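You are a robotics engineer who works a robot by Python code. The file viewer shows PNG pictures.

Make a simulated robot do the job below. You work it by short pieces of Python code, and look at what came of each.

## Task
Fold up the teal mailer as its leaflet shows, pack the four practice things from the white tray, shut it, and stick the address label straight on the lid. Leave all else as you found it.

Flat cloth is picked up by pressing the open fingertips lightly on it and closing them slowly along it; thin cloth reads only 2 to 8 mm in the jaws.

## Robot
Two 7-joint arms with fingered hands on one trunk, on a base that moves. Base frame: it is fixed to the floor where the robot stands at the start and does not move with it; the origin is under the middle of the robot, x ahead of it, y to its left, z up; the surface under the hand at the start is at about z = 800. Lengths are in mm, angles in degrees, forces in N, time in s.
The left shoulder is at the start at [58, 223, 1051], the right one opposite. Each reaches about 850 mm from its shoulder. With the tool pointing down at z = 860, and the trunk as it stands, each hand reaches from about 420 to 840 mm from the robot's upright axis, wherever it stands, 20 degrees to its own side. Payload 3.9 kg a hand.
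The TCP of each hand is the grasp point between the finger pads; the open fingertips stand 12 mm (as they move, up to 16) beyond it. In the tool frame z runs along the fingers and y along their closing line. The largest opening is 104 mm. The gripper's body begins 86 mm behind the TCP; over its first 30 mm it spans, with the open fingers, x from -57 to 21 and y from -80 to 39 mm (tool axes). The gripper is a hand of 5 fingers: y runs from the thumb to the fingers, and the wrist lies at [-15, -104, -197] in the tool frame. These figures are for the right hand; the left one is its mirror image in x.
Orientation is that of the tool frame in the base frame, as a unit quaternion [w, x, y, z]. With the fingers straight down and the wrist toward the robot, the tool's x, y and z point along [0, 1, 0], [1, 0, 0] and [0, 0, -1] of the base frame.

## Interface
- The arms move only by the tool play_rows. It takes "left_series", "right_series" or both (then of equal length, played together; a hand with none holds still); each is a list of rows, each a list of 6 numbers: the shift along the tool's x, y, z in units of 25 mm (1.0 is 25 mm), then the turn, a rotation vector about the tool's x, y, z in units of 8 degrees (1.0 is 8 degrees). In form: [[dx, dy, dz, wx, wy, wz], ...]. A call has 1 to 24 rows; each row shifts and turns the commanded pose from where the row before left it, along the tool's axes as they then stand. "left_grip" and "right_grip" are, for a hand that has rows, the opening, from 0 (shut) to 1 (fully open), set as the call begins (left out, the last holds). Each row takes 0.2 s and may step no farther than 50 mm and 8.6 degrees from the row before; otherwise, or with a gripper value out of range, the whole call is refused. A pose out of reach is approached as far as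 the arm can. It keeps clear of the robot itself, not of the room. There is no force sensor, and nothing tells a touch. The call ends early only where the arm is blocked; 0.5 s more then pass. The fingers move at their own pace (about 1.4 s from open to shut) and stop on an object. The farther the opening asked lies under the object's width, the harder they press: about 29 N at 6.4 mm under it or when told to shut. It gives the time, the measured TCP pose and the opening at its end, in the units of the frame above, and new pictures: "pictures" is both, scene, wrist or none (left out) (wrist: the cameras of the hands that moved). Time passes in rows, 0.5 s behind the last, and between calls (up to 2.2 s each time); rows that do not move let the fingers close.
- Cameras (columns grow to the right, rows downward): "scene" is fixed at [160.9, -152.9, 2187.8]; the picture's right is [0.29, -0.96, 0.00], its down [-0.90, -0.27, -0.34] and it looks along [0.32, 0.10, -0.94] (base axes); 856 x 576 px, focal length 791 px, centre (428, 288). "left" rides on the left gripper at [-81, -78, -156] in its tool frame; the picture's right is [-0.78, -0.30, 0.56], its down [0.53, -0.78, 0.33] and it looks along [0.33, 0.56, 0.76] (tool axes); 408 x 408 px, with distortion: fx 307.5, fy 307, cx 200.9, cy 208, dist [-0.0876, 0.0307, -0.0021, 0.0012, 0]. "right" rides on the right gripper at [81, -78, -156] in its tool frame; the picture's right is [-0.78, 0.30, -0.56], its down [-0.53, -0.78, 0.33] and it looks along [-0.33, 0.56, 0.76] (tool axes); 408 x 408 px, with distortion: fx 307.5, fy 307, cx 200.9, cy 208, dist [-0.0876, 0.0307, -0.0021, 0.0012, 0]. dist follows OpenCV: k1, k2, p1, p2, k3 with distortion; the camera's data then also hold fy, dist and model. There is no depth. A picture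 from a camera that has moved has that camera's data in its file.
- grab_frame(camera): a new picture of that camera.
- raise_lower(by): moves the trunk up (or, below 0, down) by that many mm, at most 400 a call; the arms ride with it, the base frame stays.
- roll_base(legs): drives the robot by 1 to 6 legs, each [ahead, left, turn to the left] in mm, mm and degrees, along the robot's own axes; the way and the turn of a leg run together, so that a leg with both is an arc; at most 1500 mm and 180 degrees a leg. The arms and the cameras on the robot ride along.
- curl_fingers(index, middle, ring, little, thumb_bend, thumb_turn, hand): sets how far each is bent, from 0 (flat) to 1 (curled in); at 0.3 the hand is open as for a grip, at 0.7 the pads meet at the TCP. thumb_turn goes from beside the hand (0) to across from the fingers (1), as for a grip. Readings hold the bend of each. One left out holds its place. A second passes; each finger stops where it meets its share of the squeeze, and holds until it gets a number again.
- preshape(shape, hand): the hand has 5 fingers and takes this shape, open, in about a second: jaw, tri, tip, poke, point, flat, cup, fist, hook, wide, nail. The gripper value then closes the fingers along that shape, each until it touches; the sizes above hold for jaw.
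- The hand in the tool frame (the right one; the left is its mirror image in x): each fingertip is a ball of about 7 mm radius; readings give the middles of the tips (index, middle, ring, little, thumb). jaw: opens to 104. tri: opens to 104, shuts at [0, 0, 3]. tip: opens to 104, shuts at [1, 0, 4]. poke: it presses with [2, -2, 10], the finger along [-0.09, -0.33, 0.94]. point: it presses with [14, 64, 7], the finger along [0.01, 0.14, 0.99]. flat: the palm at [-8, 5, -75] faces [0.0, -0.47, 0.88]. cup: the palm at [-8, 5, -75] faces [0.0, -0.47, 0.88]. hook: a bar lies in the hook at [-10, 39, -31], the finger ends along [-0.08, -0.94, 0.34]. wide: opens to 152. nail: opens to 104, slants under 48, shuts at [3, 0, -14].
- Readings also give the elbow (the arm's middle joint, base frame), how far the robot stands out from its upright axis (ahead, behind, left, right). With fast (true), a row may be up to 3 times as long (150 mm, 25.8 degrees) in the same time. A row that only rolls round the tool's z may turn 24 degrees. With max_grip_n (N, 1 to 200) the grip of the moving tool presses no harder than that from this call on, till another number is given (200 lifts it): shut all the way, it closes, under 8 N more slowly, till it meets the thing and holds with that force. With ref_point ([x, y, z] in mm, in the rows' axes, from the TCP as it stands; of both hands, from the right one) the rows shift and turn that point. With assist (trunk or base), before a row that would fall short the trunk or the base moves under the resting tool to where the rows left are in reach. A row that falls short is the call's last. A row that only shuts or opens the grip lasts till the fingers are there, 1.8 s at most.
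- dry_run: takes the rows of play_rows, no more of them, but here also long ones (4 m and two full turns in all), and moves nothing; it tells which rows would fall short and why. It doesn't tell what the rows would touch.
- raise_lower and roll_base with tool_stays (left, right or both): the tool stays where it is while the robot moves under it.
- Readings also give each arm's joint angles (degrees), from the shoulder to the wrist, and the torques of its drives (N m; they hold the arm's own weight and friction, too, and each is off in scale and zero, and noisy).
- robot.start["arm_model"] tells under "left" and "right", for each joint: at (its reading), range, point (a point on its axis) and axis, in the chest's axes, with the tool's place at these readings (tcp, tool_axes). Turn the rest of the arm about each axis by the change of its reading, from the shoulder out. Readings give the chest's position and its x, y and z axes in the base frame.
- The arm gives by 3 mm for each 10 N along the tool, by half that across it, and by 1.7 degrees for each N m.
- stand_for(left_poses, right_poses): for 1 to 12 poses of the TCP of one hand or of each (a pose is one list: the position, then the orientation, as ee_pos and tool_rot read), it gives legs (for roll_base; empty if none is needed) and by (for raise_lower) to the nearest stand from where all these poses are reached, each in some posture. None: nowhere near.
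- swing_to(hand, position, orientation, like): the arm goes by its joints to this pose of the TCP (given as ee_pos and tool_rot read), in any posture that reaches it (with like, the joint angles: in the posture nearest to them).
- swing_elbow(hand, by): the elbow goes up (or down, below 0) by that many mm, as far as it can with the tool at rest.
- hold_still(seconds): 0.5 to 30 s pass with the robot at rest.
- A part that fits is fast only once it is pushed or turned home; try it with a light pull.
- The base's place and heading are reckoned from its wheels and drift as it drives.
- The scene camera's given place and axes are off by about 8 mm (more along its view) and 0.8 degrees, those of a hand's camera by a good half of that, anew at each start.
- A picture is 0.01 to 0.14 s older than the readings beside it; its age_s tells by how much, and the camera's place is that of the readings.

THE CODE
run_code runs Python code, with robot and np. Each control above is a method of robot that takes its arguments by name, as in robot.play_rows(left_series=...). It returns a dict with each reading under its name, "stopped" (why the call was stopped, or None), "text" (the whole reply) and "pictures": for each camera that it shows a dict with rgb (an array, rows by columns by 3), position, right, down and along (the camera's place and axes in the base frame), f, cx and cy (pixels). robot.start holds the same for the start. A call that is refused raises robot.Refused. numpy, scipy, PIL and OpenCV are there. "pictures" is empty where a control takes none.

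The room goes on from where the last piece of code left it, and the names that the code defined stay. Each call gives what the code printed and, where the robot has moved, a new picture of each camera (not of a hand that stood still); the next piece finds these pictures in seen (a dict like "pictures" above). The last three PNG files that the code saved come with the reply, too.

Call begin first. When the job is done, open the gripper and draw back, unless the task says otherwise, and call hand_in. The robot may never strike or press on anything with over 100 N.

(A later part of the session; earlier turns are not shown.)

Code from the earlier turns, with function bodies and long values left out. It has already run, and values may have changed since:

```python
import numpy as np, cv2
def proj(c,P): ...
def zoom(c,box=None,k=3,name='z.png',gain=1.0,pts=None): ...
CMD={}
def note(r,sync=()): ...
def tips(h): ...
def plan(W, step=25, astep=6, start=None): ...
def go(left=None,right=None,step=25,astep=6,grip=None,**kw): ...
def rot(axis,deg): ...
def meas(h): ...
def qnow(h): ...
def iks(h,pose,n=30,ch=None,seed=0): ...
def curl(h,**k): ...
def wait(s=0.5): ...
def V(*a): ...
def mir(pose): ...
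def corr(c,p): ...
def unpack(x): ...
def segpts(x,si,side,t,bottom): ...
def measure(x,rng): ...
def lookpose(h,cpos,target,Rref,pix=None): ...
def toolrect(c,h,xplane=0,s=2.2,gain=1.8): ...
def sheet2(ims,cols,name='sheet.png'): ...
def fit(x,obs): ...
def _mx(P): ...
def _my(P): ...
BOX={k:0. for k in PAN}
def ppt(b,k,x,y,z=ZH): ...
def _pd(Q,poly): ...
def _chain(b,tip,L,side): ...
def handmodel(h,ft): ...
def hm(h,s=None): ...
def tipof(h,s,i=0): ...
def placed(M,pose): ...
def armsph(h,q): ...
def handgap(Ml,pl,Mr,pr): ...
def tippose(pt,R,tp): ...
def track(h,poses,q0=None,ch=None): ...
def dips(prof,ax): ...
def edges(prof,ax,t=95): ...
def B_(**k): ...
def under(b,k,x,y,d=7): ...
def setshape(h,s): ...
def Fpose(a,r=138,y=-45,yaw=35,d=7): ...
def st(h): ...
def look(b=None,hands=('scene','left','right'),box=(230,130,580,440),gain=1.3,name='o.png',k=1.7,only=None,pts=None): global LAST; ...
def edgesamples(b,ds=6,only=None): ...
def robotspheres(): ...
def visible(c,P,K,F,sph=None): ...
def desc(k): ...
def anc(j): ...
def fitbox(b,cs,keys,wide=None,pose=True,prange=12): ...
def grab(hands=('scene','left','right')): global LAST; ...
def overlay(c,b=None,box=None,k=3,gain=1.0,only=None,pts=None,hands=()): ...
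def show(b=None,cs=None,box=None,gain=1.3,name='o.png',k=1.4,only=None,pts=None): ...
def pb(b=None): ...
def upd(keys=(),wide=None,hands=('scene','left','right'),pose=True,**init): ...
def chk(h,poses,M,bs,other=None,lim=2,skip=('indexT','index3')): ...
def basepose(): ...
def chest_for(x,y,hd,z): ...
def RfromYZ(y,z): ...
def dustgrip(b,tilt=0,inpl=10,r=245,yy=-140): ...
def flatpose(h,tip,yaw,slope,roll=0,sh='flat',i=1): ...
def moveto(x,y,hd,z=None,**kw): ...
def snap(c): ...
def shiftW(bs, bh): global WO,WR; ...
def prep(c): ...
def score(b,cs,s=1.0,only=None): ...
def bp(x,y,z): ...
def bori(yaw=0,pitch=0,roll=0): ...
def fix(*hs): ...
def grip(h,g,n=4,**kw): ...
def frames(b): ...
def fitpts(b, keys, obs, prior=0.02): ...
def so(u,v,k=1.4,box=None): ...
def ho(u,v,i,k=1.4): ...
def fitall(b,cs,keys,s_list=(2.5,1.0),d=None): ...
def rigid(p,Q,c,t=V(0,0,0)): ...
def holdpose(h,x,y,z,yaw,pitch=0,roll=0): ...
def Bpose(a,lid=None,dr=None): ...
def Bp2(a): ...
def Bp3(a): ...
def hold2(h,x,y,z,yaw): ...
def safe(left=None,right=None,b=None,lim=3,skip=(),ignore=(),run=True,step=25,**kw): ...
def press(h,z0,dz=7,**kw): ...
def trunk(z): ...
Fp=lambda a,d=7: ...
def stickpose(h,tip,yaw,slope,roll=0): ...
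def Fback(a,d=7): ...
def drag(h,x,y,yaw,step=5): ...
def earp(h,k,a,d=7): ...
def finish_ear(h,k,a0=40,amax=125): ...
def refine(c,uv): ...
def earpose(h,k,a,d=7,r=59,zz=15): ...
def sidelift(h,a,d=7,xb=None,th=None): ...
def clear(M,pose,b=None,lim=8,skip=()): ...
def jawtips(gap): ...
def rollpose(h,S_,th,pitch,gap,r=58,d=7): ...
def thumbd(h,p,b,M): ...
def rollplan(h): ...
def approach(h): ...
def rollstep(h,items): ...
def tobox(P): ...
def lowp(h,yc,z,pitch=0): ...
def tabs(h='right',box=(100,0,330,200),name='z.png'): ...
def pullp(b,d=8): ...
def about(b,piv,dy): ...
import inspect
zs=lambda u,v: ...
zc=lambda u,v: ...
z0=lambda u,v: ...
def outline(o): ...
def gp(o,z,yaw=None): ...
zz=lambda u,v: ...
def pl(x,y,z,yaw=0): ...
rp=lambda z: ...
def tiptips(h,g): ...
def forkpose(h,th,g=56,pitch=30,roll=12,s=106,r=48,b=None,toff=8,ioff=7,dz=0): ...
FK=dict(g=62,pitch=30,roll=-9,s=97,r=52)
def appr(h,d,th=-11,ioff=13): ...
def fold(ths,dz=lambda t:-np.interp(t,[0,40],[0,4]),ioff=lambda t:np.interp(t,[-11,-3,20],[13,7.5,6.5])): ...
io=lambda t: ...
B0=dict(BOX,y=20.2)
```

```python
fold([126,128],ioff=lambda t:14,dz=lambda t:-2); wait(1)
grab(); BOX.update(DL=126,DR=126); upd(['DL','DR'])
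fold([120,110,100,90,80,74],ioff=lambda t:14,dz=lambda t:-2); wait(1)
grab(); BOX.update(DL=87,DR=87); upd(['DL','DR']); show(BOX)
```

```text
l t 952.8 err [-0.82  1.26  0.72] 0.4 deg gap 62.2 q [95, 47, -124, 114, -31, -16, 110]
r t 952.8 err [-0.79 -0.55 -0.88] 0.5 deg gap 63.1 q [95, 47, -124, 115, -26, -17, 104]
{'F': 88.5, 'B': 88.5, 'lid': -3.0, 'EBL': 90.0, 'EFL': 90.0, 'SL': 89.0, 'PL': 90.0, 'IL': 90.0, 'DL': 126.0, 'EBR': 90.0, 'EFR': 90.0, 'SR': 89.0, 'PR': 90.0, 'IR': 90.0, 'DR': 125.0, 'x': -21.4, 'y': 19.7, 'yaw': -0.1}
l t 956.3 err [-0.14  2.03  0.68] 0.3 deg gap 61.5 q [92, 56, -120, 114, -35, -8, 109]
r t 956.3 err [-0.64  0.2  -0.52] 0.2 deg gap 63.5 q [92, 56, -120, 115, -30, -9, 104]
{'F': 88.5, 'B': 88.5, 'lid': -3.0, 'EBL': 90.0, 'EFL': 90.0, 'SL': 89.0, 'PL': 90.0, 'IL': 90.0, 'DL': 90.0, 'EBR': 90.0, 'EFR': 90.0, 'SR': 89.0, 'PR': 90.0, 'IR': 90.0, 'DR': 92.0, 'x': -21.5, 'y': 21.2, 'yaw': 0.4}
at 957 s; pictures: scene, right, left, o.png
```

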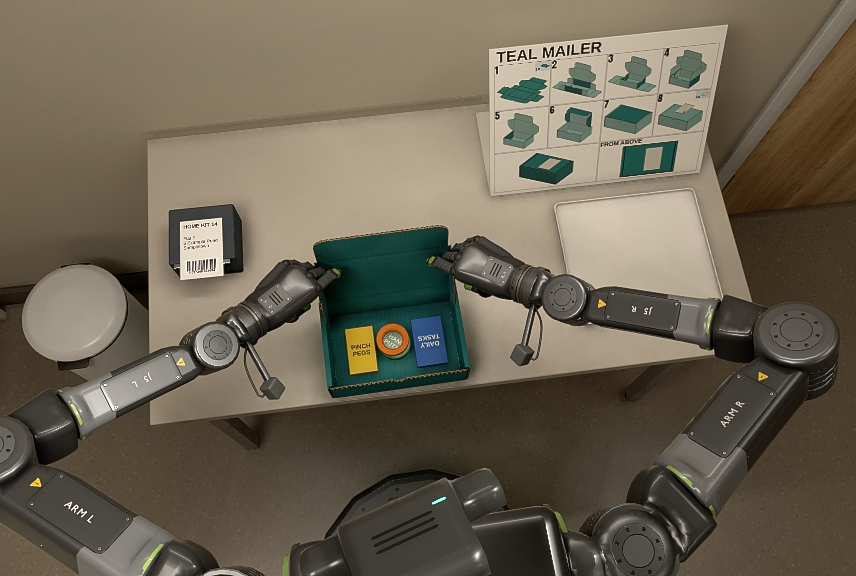

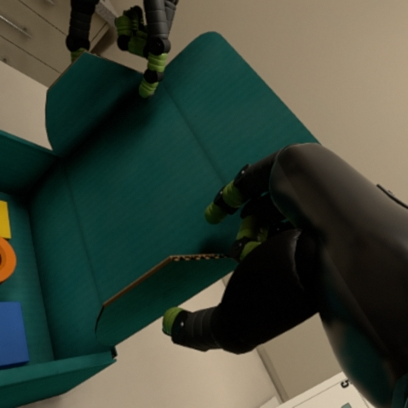

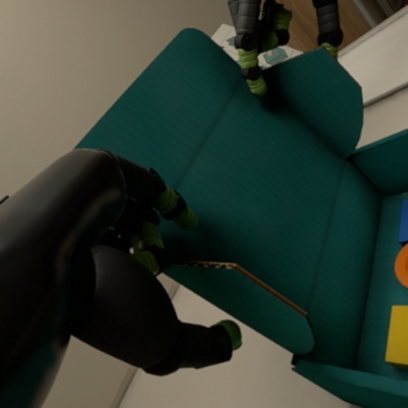

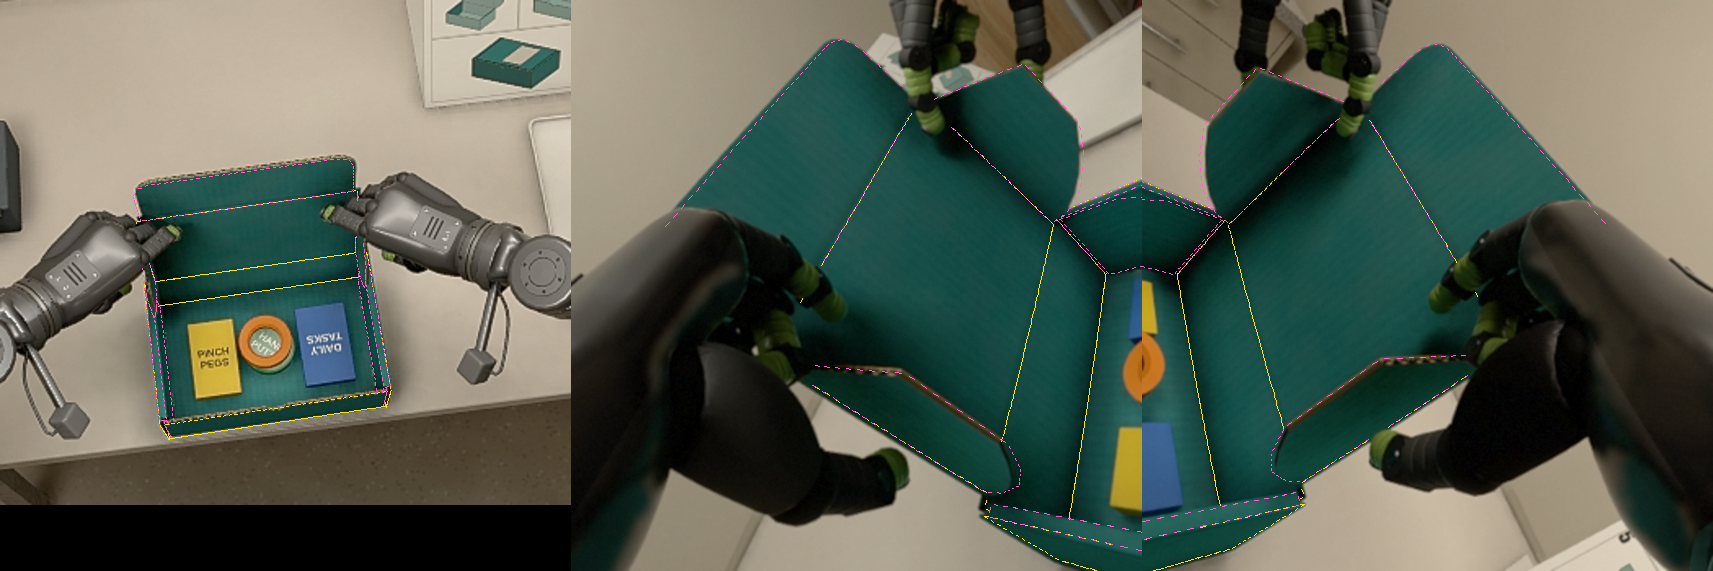

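```python
def back(h,d): p,R=CMD[h]; return (p-R[:,2]*d,R)
W={h:[(back(h,25)[0]+V(-4,0,8),CMD[h][1]),(back(h,70)[0]+V(-15,(-1 if h=='right' else 1)*25,10),CMD[h][1])] for h in ('left','right')}
safe(left=W['left'],right=W['right'],step=20,lim=2)
moveto(-480,20,0)
setshape('left','stick'); setshape('right','stick')
print(tipof('right','stick'),CMD['left'][0],CMD['right'][0])
Ml,Mr=hm('left'),hm('right')
def sup(off=7.5,y=-5,s=132,b=None): b=b or BOX; return stickpose('left',ppt(b,'lid',155+s,y,3+off),-22,-12)
def tp(t,r=56,y=-22,off=7.5,b=None): b=dict(b or BOX,tuck=t); return stickpose('right',ppt(b,'tuck',304+r,y,-off),88,42),b
for t in (0,30,60,85,102):
    P,b=tp(t); print(t,clear(Mr,P,b,lim=6),clear(Ml,sup(),b,lim=8),handgap(Ml,sup(),Mr,P))
print(iks('left',sup())[0:30:5]); print(iks('right',tp(0)[0])[0:30:5])
```

```text
l t 959.9 err [-0.82  0.88  2.1 ] 0.4 deg gap 61.5 q [118, 68, -137, 125, -26, -2, 105]
r t 959.9 err [ 0.02 -0.87 -0.8 ] 0.3 deg gap 63.5 q [118, 68, -138, 126, -20, -3, 99]
None (np.float64(-480.1879892121357), np.float64(16.96047067089856), np.float64(0.04117108761471755))
[ 11.9  96.2 -22.7] [-52.16 172.82 271.5 ] [ -54.84 -137.29  270.2 ]
0 {'tuck:index1': 4.8, 'tuck:index2': 1.2, 'tuck:index3': 2.0, 'tuck:indexT': 3.3, 'tuck:thumb2': -4.2, 'tuck:thumb3': -8.5, 'tuck:thumbT': -8.1} {'lid:index3': 7.7, 'lid:indexT': 2.1} (58.4, 'indexT', 'indexT')
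30 {'tuck:index2': 3.7, 'tuck:index3': -0.1, 'tuck:indexT': -2.6, 'tuck:thumb2': 0.4, 'tuck:thumb3': -2.6, 'tuck:thumbT': -2.8} {'lid:index3': 7.7, 'lid:indexT': 2.1} (52.6, 'indexT', 'indexT')
60 {'tuck:index2': 4.3, 'tuck:index3': -2.8, 'tuck:indexT': -7.6, 'tuck:thumb3': 3.7, 'tuck:thumbT': 3.1} {'lid:index3': 7.7, 'lid:indexT': 2.1} (44.7, 'index2', 'indexT')
85 {'tuck:index2': 4.0, 'tuck:index3': -4.5, 'tuck:indexT': -6.8} {'lid:index3': 7.7, 'lid:indexT': 2.1} (36.9, 'index2', 'indexT')
102 {'tuck:index2': 3.3, 'tuck:index3': -5.2, 'tuck:indexT': -6.2} {'lid:index3': 7.7, 'lid:indexT': 2.1, 'tuck:index1': 1.2, 'tuck:index2': 1.2, 'tuck:index3': 1.9, 'tuck:indexT': 4.7} (33.3, 'index2', 'indexT')
[(41.62538539008925, array([ 31.18,  32.97, -71.5 , 102.37, -52.97, -42.4 ,  96.81])), (28.263189183378273, array([  66.06,   30.61, -117.31,  102.34,  135.74,   66.86,  -57.41])), (16.2632635411509, array([ -3.55,  -6.74, -12.3 , 102.37,  33.13, -17.2 , -39.8 ])), (2.034089812693079, array([  -5.09,  -20.97,    0.06,  102.33, -129.95,   27.8 ,  109.87]))]
[(24.04512998444335, array([ 74.21,  19.66, -50.56,  56.55,  86.07, -90.95, -57.07])), (16.56594997557167, array([ 108.21,   19.37, -130.43,   56.51,  -22.22,   61.29,  104.22]))]
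at 970 s; pictures: scene, right, left
```

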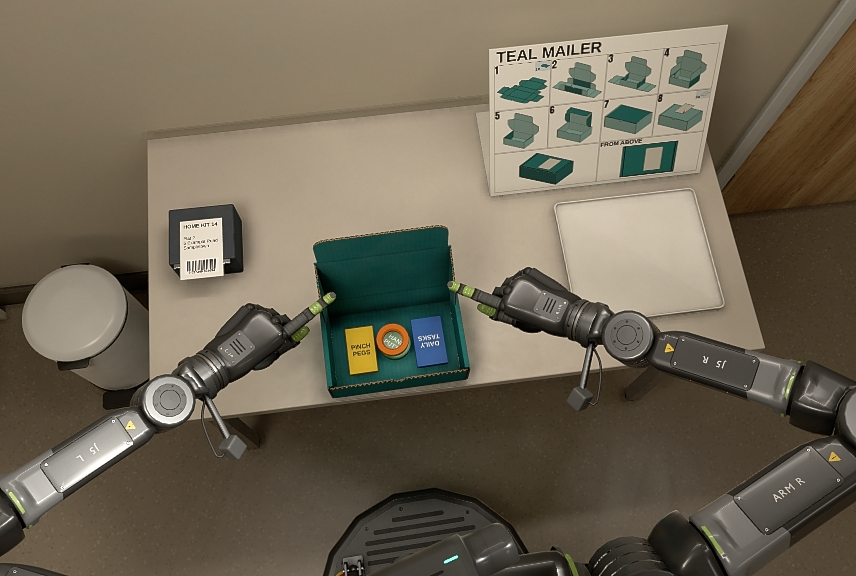

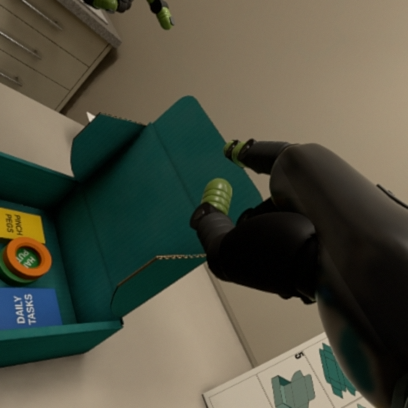

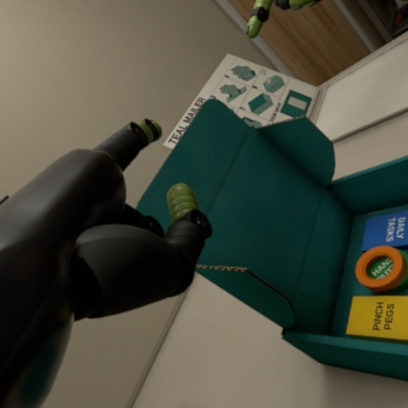

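```python
r=wait(1.5)
for h in ('left','right'):
    p,R=meas(h); print(h,np.round((np.array(tips(h))-p)@R,1).tolist(),r[h+'_bend'],tipof(h,'stick'))
```

```text
left [[-11.6, 96.1, -24.9], [10.5, -6.7, -57.3], [25.2, -8.6, -62.7], [37.6, -10.3, -67.3], [-17.3, 31.5, -26.3]] [0.0, 1.0, 1.0, 1.0, 0.99, 0.87] [-11.9  96.2 -22.7]
right [[10.8, 80.8, -9.7], [-10.1, -6.9, -57.2], [-25.1, -9.9, -63.2], [-37.5, -10.7, -67.4], [16.6, 31.3, -27.3]] [0.12, 1.0, 1.0, 1.0, 0.99, 0.87] [ 11.9  96.2 -22.7]
at 972 s; pictures: scene
```

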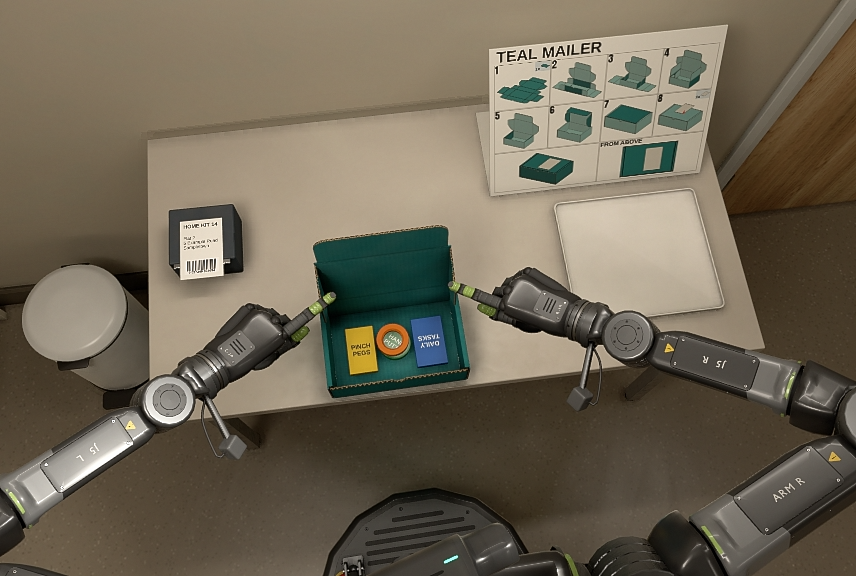

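```python
go(left=[CMD['left']],right=[CMD['right']],max_grip_n=60)
curl('right',index=0.0); r=wait(1.5); print(r['right_bend'],r['left_bend'])
Ml,Mr=hm('left'),hm('right')
def tp(t,yaw,sl,roll,r=57,y=-30,off=7.5,b=None): b=dict(b or BOX,tuck=t); return stickpose('right',ppt(b,'tuck',304+r,y,-off),yaw,sl,roll),b
for yaw in (80,90,100):
  for sl in (25,40,55):
    for roll in (-30,0,30):
        P,b=tp(-3,yaw,sl,roll); c=clear(Mr,P,b,lim=10,skip=('indexT',)); m=min(c.values()) if c else 10
        if m>-1:
            s=iks('right',P,n=8); print(yaw,sl,roll,m,min(c,key=c.get) if c else '',np.round(s[0][0]) if s else None,np.round(s[0][1]) if s else None)
```

```text
l t 972.6 err [ 0.73 -0.79 -1.2 ] 0.0 deg gap 50.6 q [118, 68, -137, 125, -26, -2, 105]
r t 972.6 err [ 1.14 -1.09 -0.9 ] 0.0 deg gap 44.4 q [118, 68, -138, 126, -20, -3, 99]
[0.0, 1.0, 1.0, 1.0, 0.99, 0.87] [0.0, 1.0, 1.0, 1.0, 0.99, 0.87]
80 55 30 -0.1 tuck:index2 11.0 [ 98.  25. -98.  61. -61.  79. 161.]
90 25 30 0.2 tuck:middle1 18.0 [ 64.  17. -32.  48.  90. -97. -44.]
90 40 30 0.1 tuck:middle1 36.0 [  98.   23. -111.   51.  -35.   75.  133.]
90 55 30 0.5 tuck:index3 23.0 [ 92.  19. -86.  49. -69.  90. 149.]
100 25 -30 -0.8 tuck:index2 26.0 [  85.   19.  -87.   34.  138.  -77. -118.]
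100 25 0 0.7 tuck:index3 17.0 [ 77.   8. -34.  22.  85. -98. -91.]
100 40 0 0.2 tuck:index3 18.0 [ 80.  10. -49.  32.  86. -97. -81.]
100 55 0 -0.2 tuck:index3 28.0 [ 103.    9. -119.   35.  -41.   82.  100.]
100 55 30 1.0 tuck:index3 21.0 [ 95.  10. -97.  32. -60.  94. 130.]
at 976 s; pictures: scene, right
```

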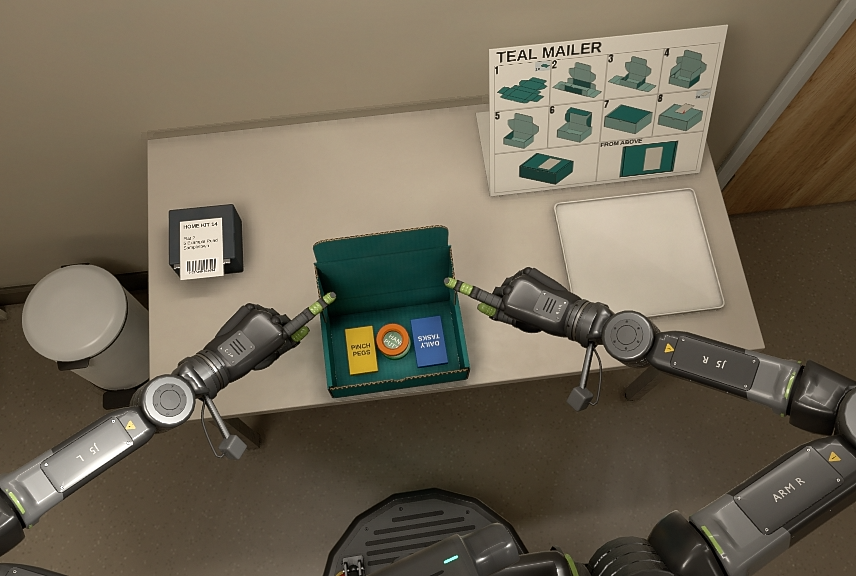

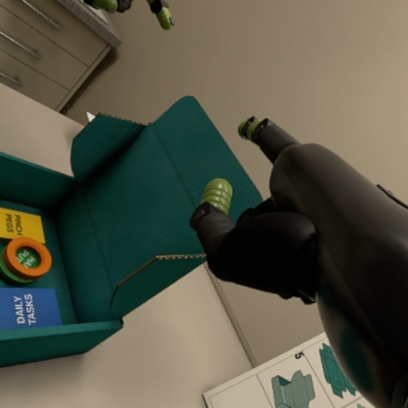

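```python
def tpp(t,b=None,off=7.5,r=57): return tp(t,np.interp(t,[0,60,100],[97,92,88]),np.interp(t,[0,60,100],[42,48,52]),np.interp(t,[0,60,100],[20,12,5]),b=b,off=off,r=r)
def sup(off=7.5,y=-12,s=129,b=None): b=b or BOX; return stickpose('left',ppt(b,'lid',155+s,y,3+off),-22,-14)
for t in (0,30,60,85,102):
    P,b=tpp(t); print(t,clear(Mr,P,b,lim=6),clear(Ml,sup(),b,lim=8),handgap(Ml,sup(),Mr,P))
P0=tpp(-10)[0]; Pa=(P0[0]+V(0,-30,60),P0[1]); Pb=(P0[0]+V(-70,-90,70),rot([0,0,1],-15)@P0[1])
print(track('right',plan({'right':[Pb,Pa,P0]},60,15)['right']))
L1=sup(off=60); L0=(L1[0]+V(-30,60,50),L1[1])
print(track('left',plan({'left':[L0,L1,sup()]},60,15)['left']))
```

```text
0 {'tuck:index2': 2.3, 'tuck:index3': 1.1, 'tuck:indexT': 0.3, 'tuck:thumb2': 3.7, 'tuck:thumb3': -6.1, 'tuck:thumbT': -8.4} {'lid:index3': 7.7, 'lid:indexT': 2.1} (68.2, 'indexT', 'indexT')
30 {'tuck:index3': 4.2, 'tuck:indexT': 1.1, 'tuck:thumb3': 1.6, 'tuck:thumbT': -1.3} {'lid:index3': 7.7, 'lid:indexT': 2.1} (63.5, 'indexT', 'indexT')
60 {'tuck:indexT': 1.7} {'lid:index3': 7.7, 'lid:indexT': 2.1} (52.3, 'index2', 'indexT')
85 {'tuck:indexT': 2.1} {'lid:index3': 7.7, 'lid:indexT': 2.1} (38.8, 'index2', 'indexT')
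102 {'tuck:indexT': 2.2} {'lid:index3': 7.7, 'lid:indexT': 2.1, 'tuck:index1': 5.7, 'tuck:index2': 5.4, 'tuck:index3': 5.4, 'tuck:indexT': 7.7} (29.2, 'index2', 'indexT')
[([128, 60, -143, 116, -32, 13, 121], 0.1), ([129, 53, -141, 104, -27, 30, 124], 0.2), ([127, 45, -139, 90, -23, 48, 125], 0.2), ([123, 35, -138, 72, -20, 67, 124], 0.2), ([115, 26, -134, 56, -18, 76, 117], 0.3), ([105, 13, -131, 29, -17, 90, 109], 0.1), ([103, 12, -131, 31, -17, 86, 109], 0.0), ([100, 11, -131, 32, -17, 83, 109], 0.0)]
[([92, 67, -122, 129, -35, -24, 107], 0.0), ([75, 59, -118, 129, -45, -49, 112], 0.0), ([62, 46, -115, 124, -52, -71, 114], 0.0), ([60, 39, -114, 117, -51, -72, 115], 0.0), ([58, 32, -113, 109, -50, -72, 116], 0.0), ([61, 30, -112, 100, -49, -65, 121], 0.0)]
at 976 s; pictures: none, as the robot has not moved
```

```python
def tpp(t,b=None,off=7.5,r=57): return tp(t,np.interp(t,[0,60,100],[96,92,88]),np.interp(t,[0,60,100],[38,46,52]),np.interp(t,[0,60,100],[-8,-5,0]),b=b,off=off,r=r,y=-66)
def sup(off=7.5,y=-55,s=129,b=None): b=b or BOX; return stickpose('left',ppt(b,'lid',155+s,y,3+off),-22,-14)
for t in (0,15,30,60,85,102):
    P,b=tpp(t); print(t,clear(Mr,P,b,lim=8),clear(Ml,sup(),b,lim=8),handgap(Ml,sup(),Mr,P))
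P0=tpp(-10)[0]; Pa=(P0[0]+V(0,-30,50),P0[1]); Pb=(P0[0]+V(-70,-70,70),rot([0,0,1],-15)@P0[1])
print(track('right',plan({'right':[Pb,Pa,P0]+[tpp(t)[0] for t in (30,60,100)]},60,15)['right']))
L1=sup(off=60); L0=(L1[0]+V(-30,70,50),L1[1])
print(track('left',plan({'left':[L0,L1,sup()]},60,15)['left']))
safe(left=[L0,L1,sup(off=14)],right=[Pb,Pa,P0],run=False,lim=3)
```

```text
0 {'tuck:index2': 0.1, 'tuck:index3': 0.0, 'tuck:indexT': -0.0} {'lid:index3': 7.7, 'lid:indexT': 2.1} (66.6, 'indexT', 'indexT')
15 {'tuck:index2': 3.6, 'tuck:index3': 1.7, 'tuck:indexT': 0.3} {'lid:index3': 7.7, 'lid:indexT': 2.1} (64.8, 'indexT', 'indexT')
30 {'tuck:index2': 7.1, 'tuck:index3': 3.3, 'tuck:indexT': 0.8} {'lid:index3': 7.7, 'lid:indexT': 2.1} (62.0, 'indexT', 'indexT')
60 {'tuck:index3': 6.1, 'tuck:indexT': 1.5} {'lid:index3': 7.7, 'lid:indexT': 2.1} (49.9, 'index2', 'indexT')
85 {'tuck:index3': 7.5, 'tuck:indexT': 2.0} {'lid:index3': 7.7, 'lid:indexT': 2.1} (35.3, 'index2', 'indexT')
102 {'tuck:index3': 7.7, 'tuck:indexT': 2.2} {'lid:index3': 7.7, 'lid:indexT': 2.1, 'tuck:index1': 5.7, 'tuck:index2': 5.4, 'tuck:index3': 5.4, 'tuck:indexT': 7.7} (24.2, 'index2', 'indexT')
[([129, 57, -144, 112, -18, 17, 101], 0.1), ([129, 47, -143, 95, -17, 37, 100], 0.0), ([125, 37, -141, 75, -18, 58, 96], 0.3), ([116, 29, -136, 59, -16, 67, 88], 0.2), ([106, 18, -132, 35, -14, 81, 80], 0.1), ([102, 17, -132, 38, -14, 74, 79], 0.1), ([112, 23, -136, 61, -17, 62, 88], 0.0), ([117, 25, -141, 73, -20, 55, 95], 0.1), ([120, 24, -145, 81, -25, 48, 109], 0.0)]
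[([93, 65, -123, 130, -34, -27, 107], 0.0), ([77, 54, -119, 129, -42, -53, 110], 0.0), ([63, 40, -116, 123, -48, -75, 112], 0.0), ([61, 32, -115, 114, -47, -76, 113], 0.0), ([58, 25, -114, 105, -47, -75, 114], 0.0), ([61, 23, -112, 96, -45, -68, 119], 0.0)]
at 976 s; pictures: none, as the robot has not moved
```

```python
r=note(robot.swing_elbow(hand='right',by=-90),()) if False else robot.swing_elbow(hand='right',by=-90); wait(.5); print(qnow('right'))
safe(left=[L0,L1,sup(off=14)],right=[Pb,Pa,P0],lim=3,step=25); fix('left','right'); st('left'); st('right')
grab(); upd([]); show(BOX)
```

```text
[ 73.6  74.3 -87.  125.6  76.4 -14.8  -6. ]
l t 983.1 err [-1.18  2.22  0.89] 0.2 deg gap 50.5 q [62, 23, -114, 98, -44, -70, 119]
r t 983.1 err [ 0.58 -0.22  0.16] 0.2 deg gap 50.5 q [87, 22, -81, 40, 118, -84, -87]
l err [ 0.91 -1.09 -0.61] tips [[51.7, -33.6, 210.0], [11.8, -23.8, 159.9]] tq [13.3, -0.04, 5.78, 1.88, -0.88, -0.48, -0.05]
r err [ 0.13 -0.46 -0.24] tips [[92.2, -45.4, 282.0], [100.4, -109.2, 285.0]] tq [18.29, 1.02, 4.84, 1.19, 0.98, 0.21, 0.04]
{'F': 88.5, 'B': 88.5, 'lid': -3.0, 'EBL': 90.0, 'EFL': 90.0, 'SL': 89.0, 'PL': 90.0, 'IL': 90.0, 'DL': 90.0, 'EBR': 90.0, 'EFR': 90.0, 'SR': 89.0, 'PR': 90.0, 'IR': 90.0, 'DR': 92.0, 'x': -19.8, 'y': 21.3, 'yaw': 0.3}
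at 984 s; pictures: scene, right, left, o.png
```

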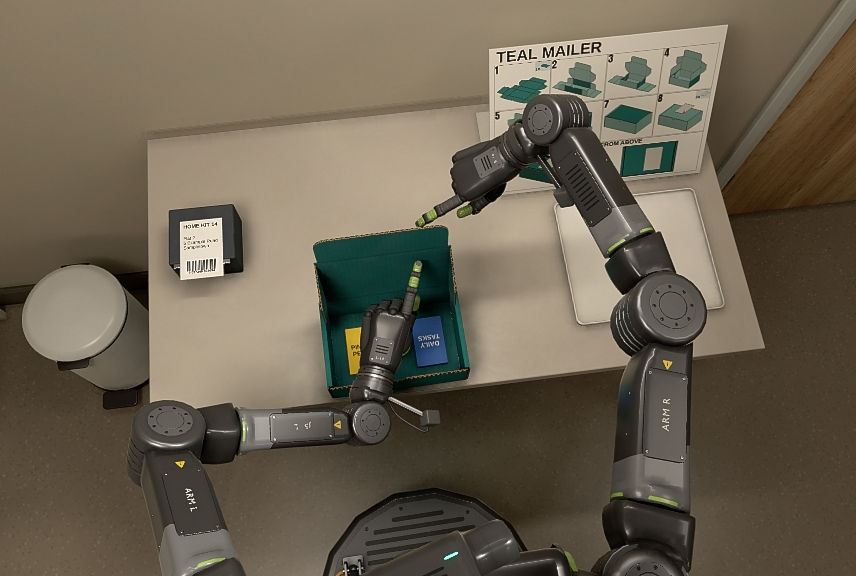

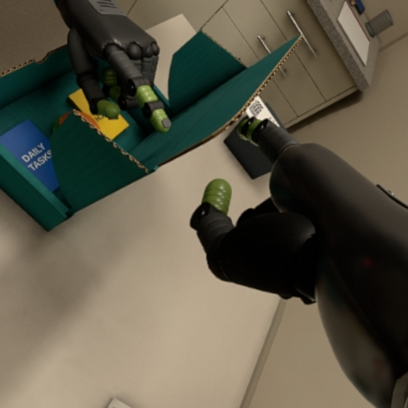

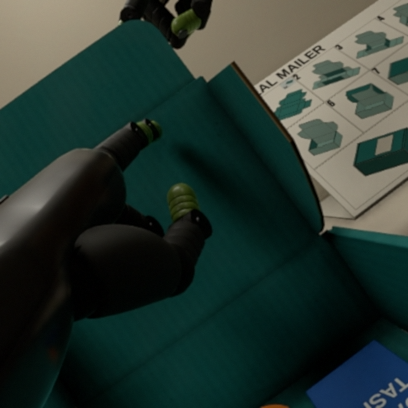

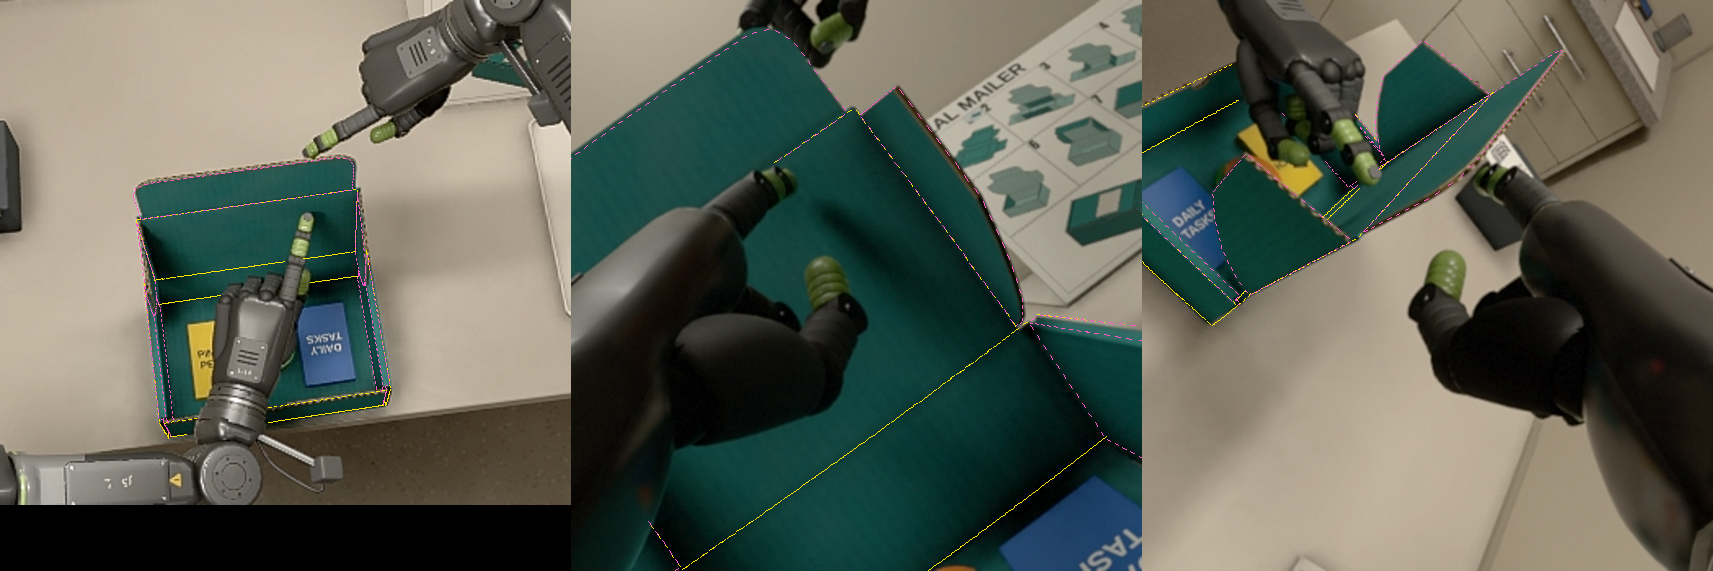

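```python
B1=dict(BOX,lid=0.5)
go(right=[tpp(t,b=B1)[0] for t in (-14,-8,0,8,16,24,32,40,48,55)],step=8,astep=4); st('left'); st('right')
grab(); BOX.update(lid=1,tuck=53); upd(['tuck']); show(BOX)
```

```text
r t 987.4 err [1.08 0.13 2.51] 1.0 deg gap 56.2 q [90, 38, -86, 76, 112, -75, -60]
l err [-0.71 -2.87 -0.21] tips [[49.6, -33.7, 212.8], [9.7, -25.5, 160.2]] tq [15.51, 1.48, 6.87, -0.14, -0.2, -1.0, 0.07]
r err [1.08 0.13 2.51] tips [[23.3, -37.2, 281.3], [24.5, -108.2, 284.7]] tq [15.71, -0.87, 5.41, 2.41, 0.91, -0.65, -0.45]
{'F': 88.5, 'B': 88.5, 'lid': 1.0, 'tuck': 53.0, 'EBL': 90.0, 'EFL': 90.0, 'SL': 89.0, 'PL': 90.0, 'IL': 90.0, 'DL': 90.0, 'EBR': 90.0, 'EFR': 90.0, 'SR': 89.0, 'PR': 90.0, 'IR': 90.0, 'DR': 92.0, 'x': -13.7, 'y': 24.9, 'yaw': 5.9}
at 987 s; pictures: scene, right, o.png
```

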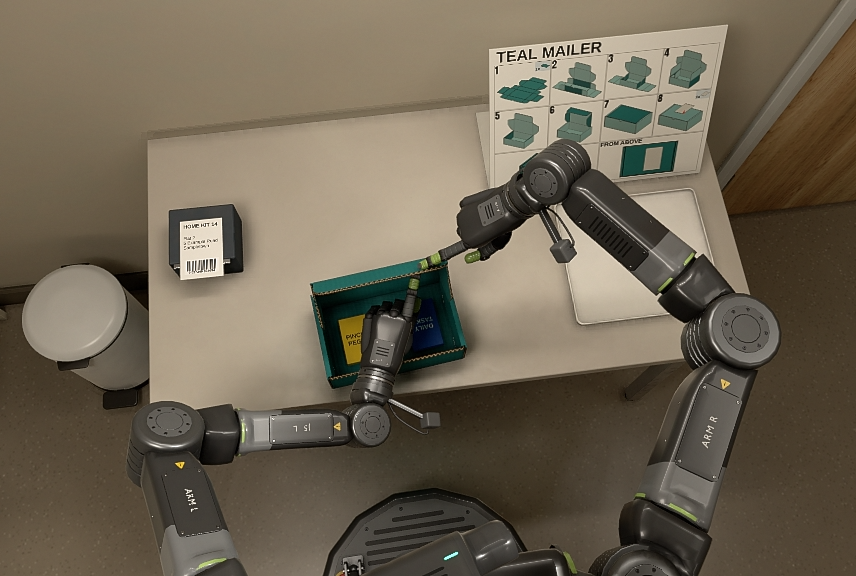

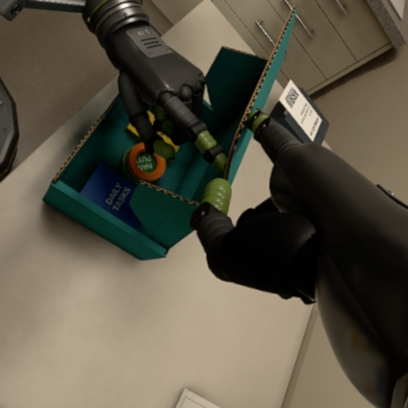

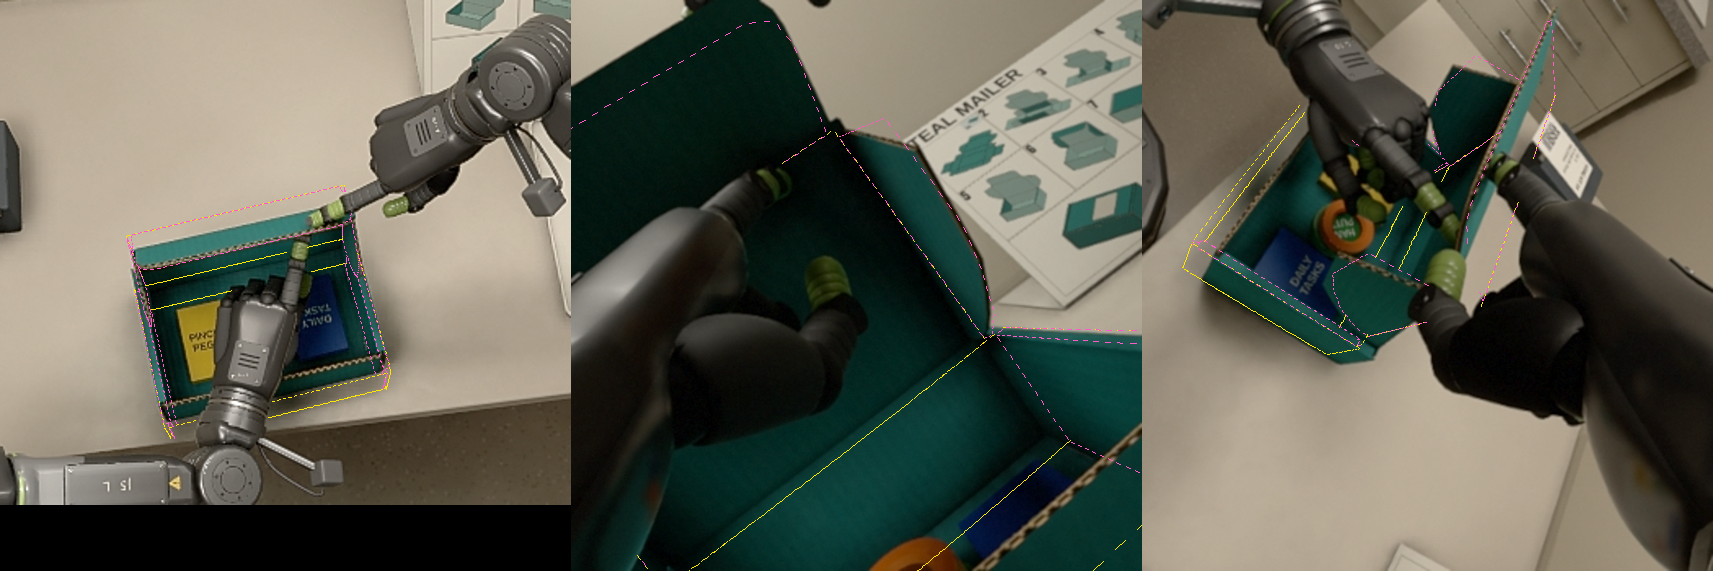

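```python
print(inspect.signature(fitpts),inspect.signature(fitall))
S=LAST['scene']
zoom(S,(295,240,485,405),5,'z1.png',gain=1.4); zoom(LAST['right'],(30,0,310,280),3.4,'z2.png',gain=1.5)
```

```text
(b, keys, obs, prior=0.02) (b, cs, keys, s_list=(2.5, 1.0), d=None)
at 987 s; pictures: z1.png, z2.png
```

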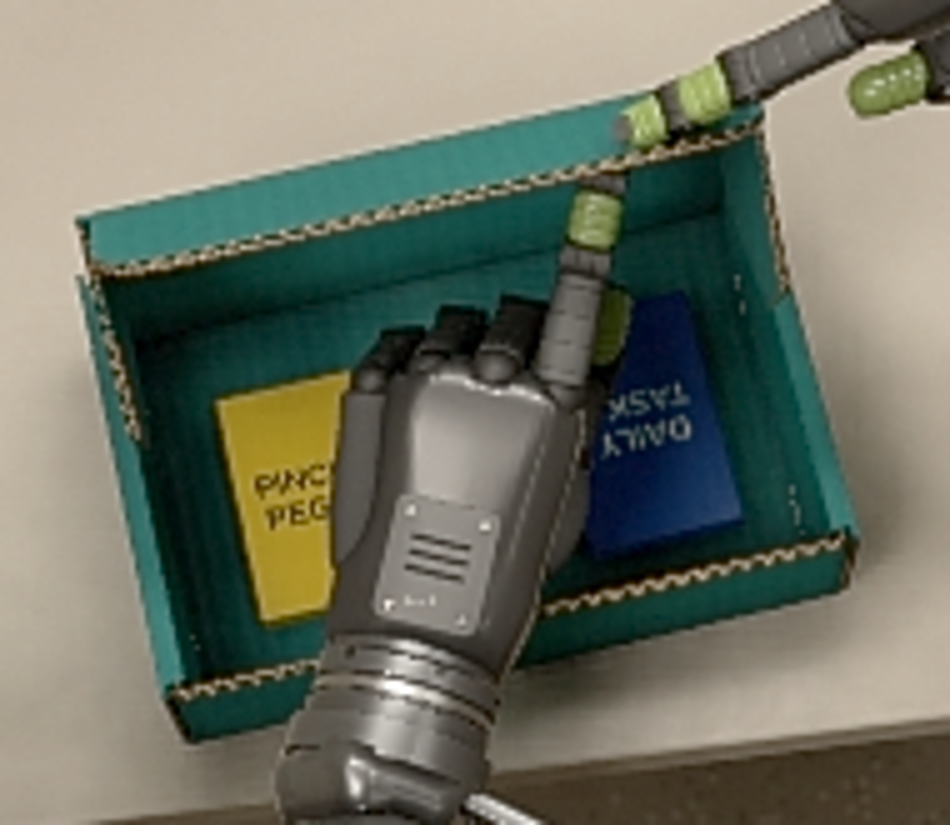

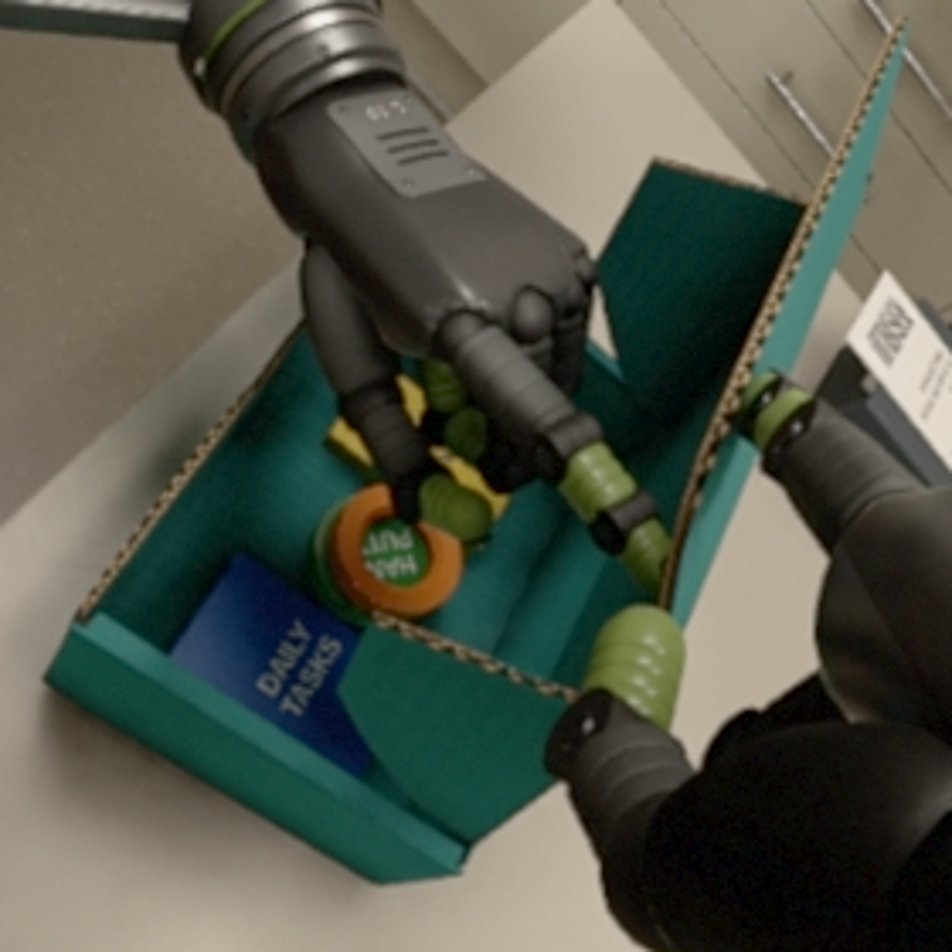

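```python
from scipy.optimize import least_squares
def pfit(b,keys,obs):
    def f(v):
        bb=dict(b,**dict(zip(keys,v))); return np.concatenate([proj(c,np.array([ppt(bb,k,*p)]))[0]-uv for c,uv,k,p in obs]+[.01*(v-v0)])
    v0=np.array([b.get(k,0) for k in keys],float); r=least_squares(f,v0,loss='soft_l1')
    print({k:round(v,1) for k,v in zip(keys,r.x)},np.round(r.fun[:-len(keys)],1).tolist()); return dict(b,**dict(zip(keys,r.x)))
Z=lambda o,k:(lambda u,v:np.array([o[0]+u/k-.5,o[1]+v/k-.5]))
a=Z((295,240),5); e=Z((30,0),3.4); Cr=LAST['right']
obs=[(S,a(190,742),'base',(-78.5,122,0)),(S,a(853,588),'base',(-78.5,-122,0)),(S,a(858,537),'SR',(-78.5,-199.3,0)),(S,a(164,695),'SL',(-78.5,199.3,0)),(S,a(76,217),'lid',(304,111,0)),(S,a(100,270),'tuck',(372,97,0)),
 (Cr,e(44,678),'base',(-78.5,-122,0)),(Cr,e(78,618),'SR',(-78.5,-199.3,0)),(Cr,e(378,884),'base',(78.5,-122,0)),(Cr,e(462,872),'SR',(78.5,-199.3,0)),(Cr,e(372,622),'DR',(274,-178.5,1.5)),(Cr,e(338,690),'DR',(220,-178.5,1.5)),(Cr,e(654,160),'DL',(274,178.5,1.5)),(Cr,e(903,22),'tuck',(372,97,1.5))]
b=pfit(BOX,['x','y','yaw','lid','tuck','DL','DR'],obs); b2=pfit(BOX,['x','y','yaw','lid','tuck','DL','DR','tilt','z'],obs)
BOX.update(b); show(BOX)
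```

```text
{'x': np.float64(7.2), 'y': np.float64(27.4), 'yaw': np.float64(4.6), 'lid': np.float64(16.5), 'tuck': np.float64(21.4), 'DL': np.float64(90.7), 'DR': np.float64(89.7)} [-1.0, 0.8, -2.1, 2.2, -0.1, 0.5, -1.9, 0.3, -1.0, 0.9, 3.1, 0.6, -0.5, -0.1, -1.3, 1.6, 0.1, 1.2, 0.8, 1.9, -0.1, -0.5, 0.8, 1.1, 1.1, 0.5, 0.7, -0.6]
{'x': np.float64(6.6), 'y': np.float64(27.6), 'yaw': np.float64(4.7), 'lid': np.float64(17.1), 'tuck': np.float64(20.6), 'DL': np.float64(89.9), 'DR': np.float64(89.9), 'tilt': np.float64(0.5), 'z': np.float64(-0.2)} [-0.9, 1.2, -2.1, 2.2, -0.2, 0.2, -1.9, 0.3, -1.0, 1.4, 2.9, 0.5, -0.6, -0.3, -0.8, 1.7, -0.2, 0.9, 0.9, 1.9, -0.1, -0.4, 0.9, 1.1, 0.6, 0.4, 0.5, -0.1]
at 987 s; pictures: o.png
```

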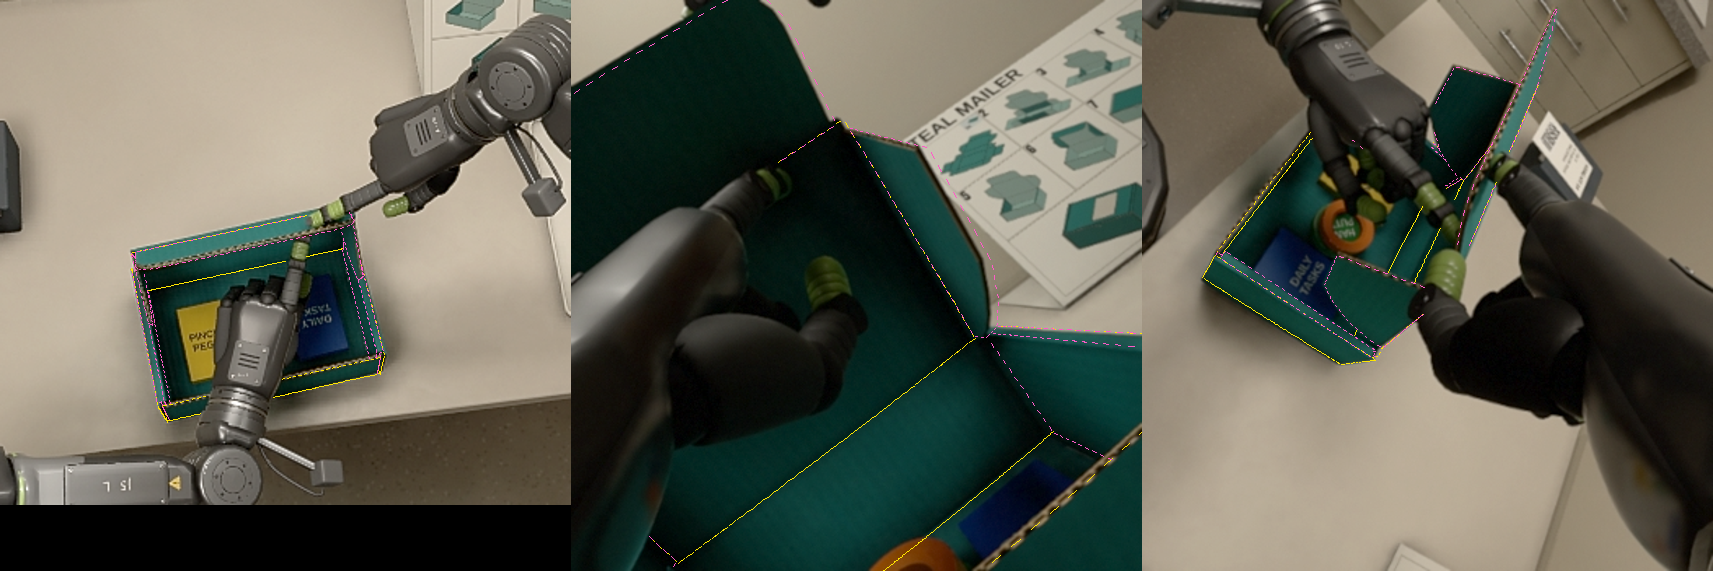

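```python
def inpanel(k,p,b=None):
    t,R=frames(b or BOX)[k]; return (np.array(p)-t)@R
Tl=np.array(tips('left'))[0]; Tr=np.array(tips('right'))[0]
sl,sr=inpanel('lid',Tl),inpanel('tuck',Tr); print(sl,sr)
cl=CMD['left'][0]+CMD['left'][1]@tipof('left','stick'); cr=CMD['right'][0]+CMD['right'][1]@tipof('right','stick')
print(inpanel('lid',cl),inpanel('tuck',cr))
def seg(b1,s1,r1,n=6,offr=None):
    global cl,cr
    b0=dict(BOX); a0=inpanel('lid',CMD['left'][0]+CMD['left'][1]@tipof('left','stick')); c0=inpanel('tuck',CMD['right'][0]+CMD['right'][1]@tipof('right','stick'))
    WL,WR=[],[]; Rl=CMD['left'][1]
    for f in np.linspace(0,1,n+1)[1:]:
        b={k:(b0[k]+(b1.get(k,b0[k])-b0[k])*f) for k in b0}
        pl_=ppt(b,'lid',a0[0]+(155+s1-a0[0])*f,a0[1],a0[2]); pr=ppt(b,'tuck',c0[0]+(304+r1-c0[0])*f,c0[1],c0[2]+((offr if offr is not None else c0[2])-c0[2])*f)
        WL.append(tippose(pl_,Rl,tipof('left','stick'))); Rr=CMD['right'][1]; WR.append(tippose(pr,Rr,tipof('right','stick')))
    return WL,WR,b
WL,WR,b=seg(dict(lid=5,tuck=52),131,52)
print(clear(hm('left'),WL[-1],b,lim=6),clear(hm('right'),WR[-1],b,lim=6)); print(WL[-1][0]-CMD['left'][0],WR[-1][0]-CMD['right'][0])
```

```text
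[294.56 -64.25   7.21] [368.18 -65.65  -9.05]
[290.39 -64.2    5.21] [359.96 -72.78   0.16]
{'lid:index3': 1.2, 'lid:indexT': -4.2} {'tuck:index3': 3.7, 'tuck:indexT': -0.1}
[26.83  2.16  0.71] [ 19.42   1.56 -10.48]
at 987 s; pictures: none, as the robot has not moved
```

```python
def seg(b1,s1,r1,Rr1,n=6,offr=None,offl=None):
    b0=dict(BOX); tl,tr=tipof('left','stick'),tipof('right','stick')
    a0=inpanel('lid',CMD['left'][0]+CMD['left'][1]@tl); c0=inpanel('tuck',CMD['right'][0]+CMD['right'][1]@tr)
    from scipy.spatial.transform import Rotation as Ro
    WL,WR=[],[]; Rl=CMD['left'][1]; R0=CMD['right'][1]; rv=Ro.from_matrix(Rr1@R0.T).as_rotvec()
    for f in np.linspace(0,1,n+1)[1:]:
        b={k:(b0[k]+(b1.get(k,b0[k])-b0[k])*f) for k in b0}; g=f**.7
        L=lambda u,v,f=f:u+((u if v is None else v)-u)*f
        pl_=ppt(b,'lid',L(a0[0],155+s1,g),a0[1],L(a0[2],offl)); pr=ppt(b,'tuck',L(c0[0],304+r1,g),c0[1],L(c0[2],offr))
        WL.append(tippose(pl_,Rl,tl)); WR.append(tippose(pr,Ro.from_rotvec(rv*f).as_matrix()@R0,tr))
    return WL,WR,b
Rr1=stickpose('right',V(0,0,0),80,64,0)[1]
WL,WR,b=seg(dict(lid=8,tuck=48),129,46,Rr1,offr=-1)
print(clear(hm('left'),WL[-1],b,lim=6),clear(hm('right'),WR[-1],b,lim=6),handgap(hm('left'),WL[-1],hm('right'),WR[-1])); print(track('right',WR)[-1],track('left',WL)[-1])
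go(left=WL,right=WR,step=8,astep=3); st('left'); st('right')
grab(); BOX.update(b); upd(['lid','tuck']); show(BOX)
```

```text
{'lid:index3': 1.1, 'lid:indexT': -4.4} {'tuck:index3': 4.7, 'tuck:indexT': 0.2} (41.8, 'index2', 'indexT')
Traceback (most recent call last):
  File "code143", line 14, in <module>
    print(clear(hm('left'),WL[-1],b,lim=6),clear(hm('right'),WR[-1],b,lim=6),handgap(hm('left'),WL[-1],hm('right'),WR[-1])); print(track('right',WR)[-1],track('left',WL)[-1])
                                                                                                                                   ~~~~~^^^^^^^^^^^^
ValueError: setting an array element with a sequence. The requested array has an inhomogeneous shape after 3 dimensions. The detected shape was (6, 2, 3) + inhomogeneous part.
at 987 s; pictures: none, as the robot has not moved
```

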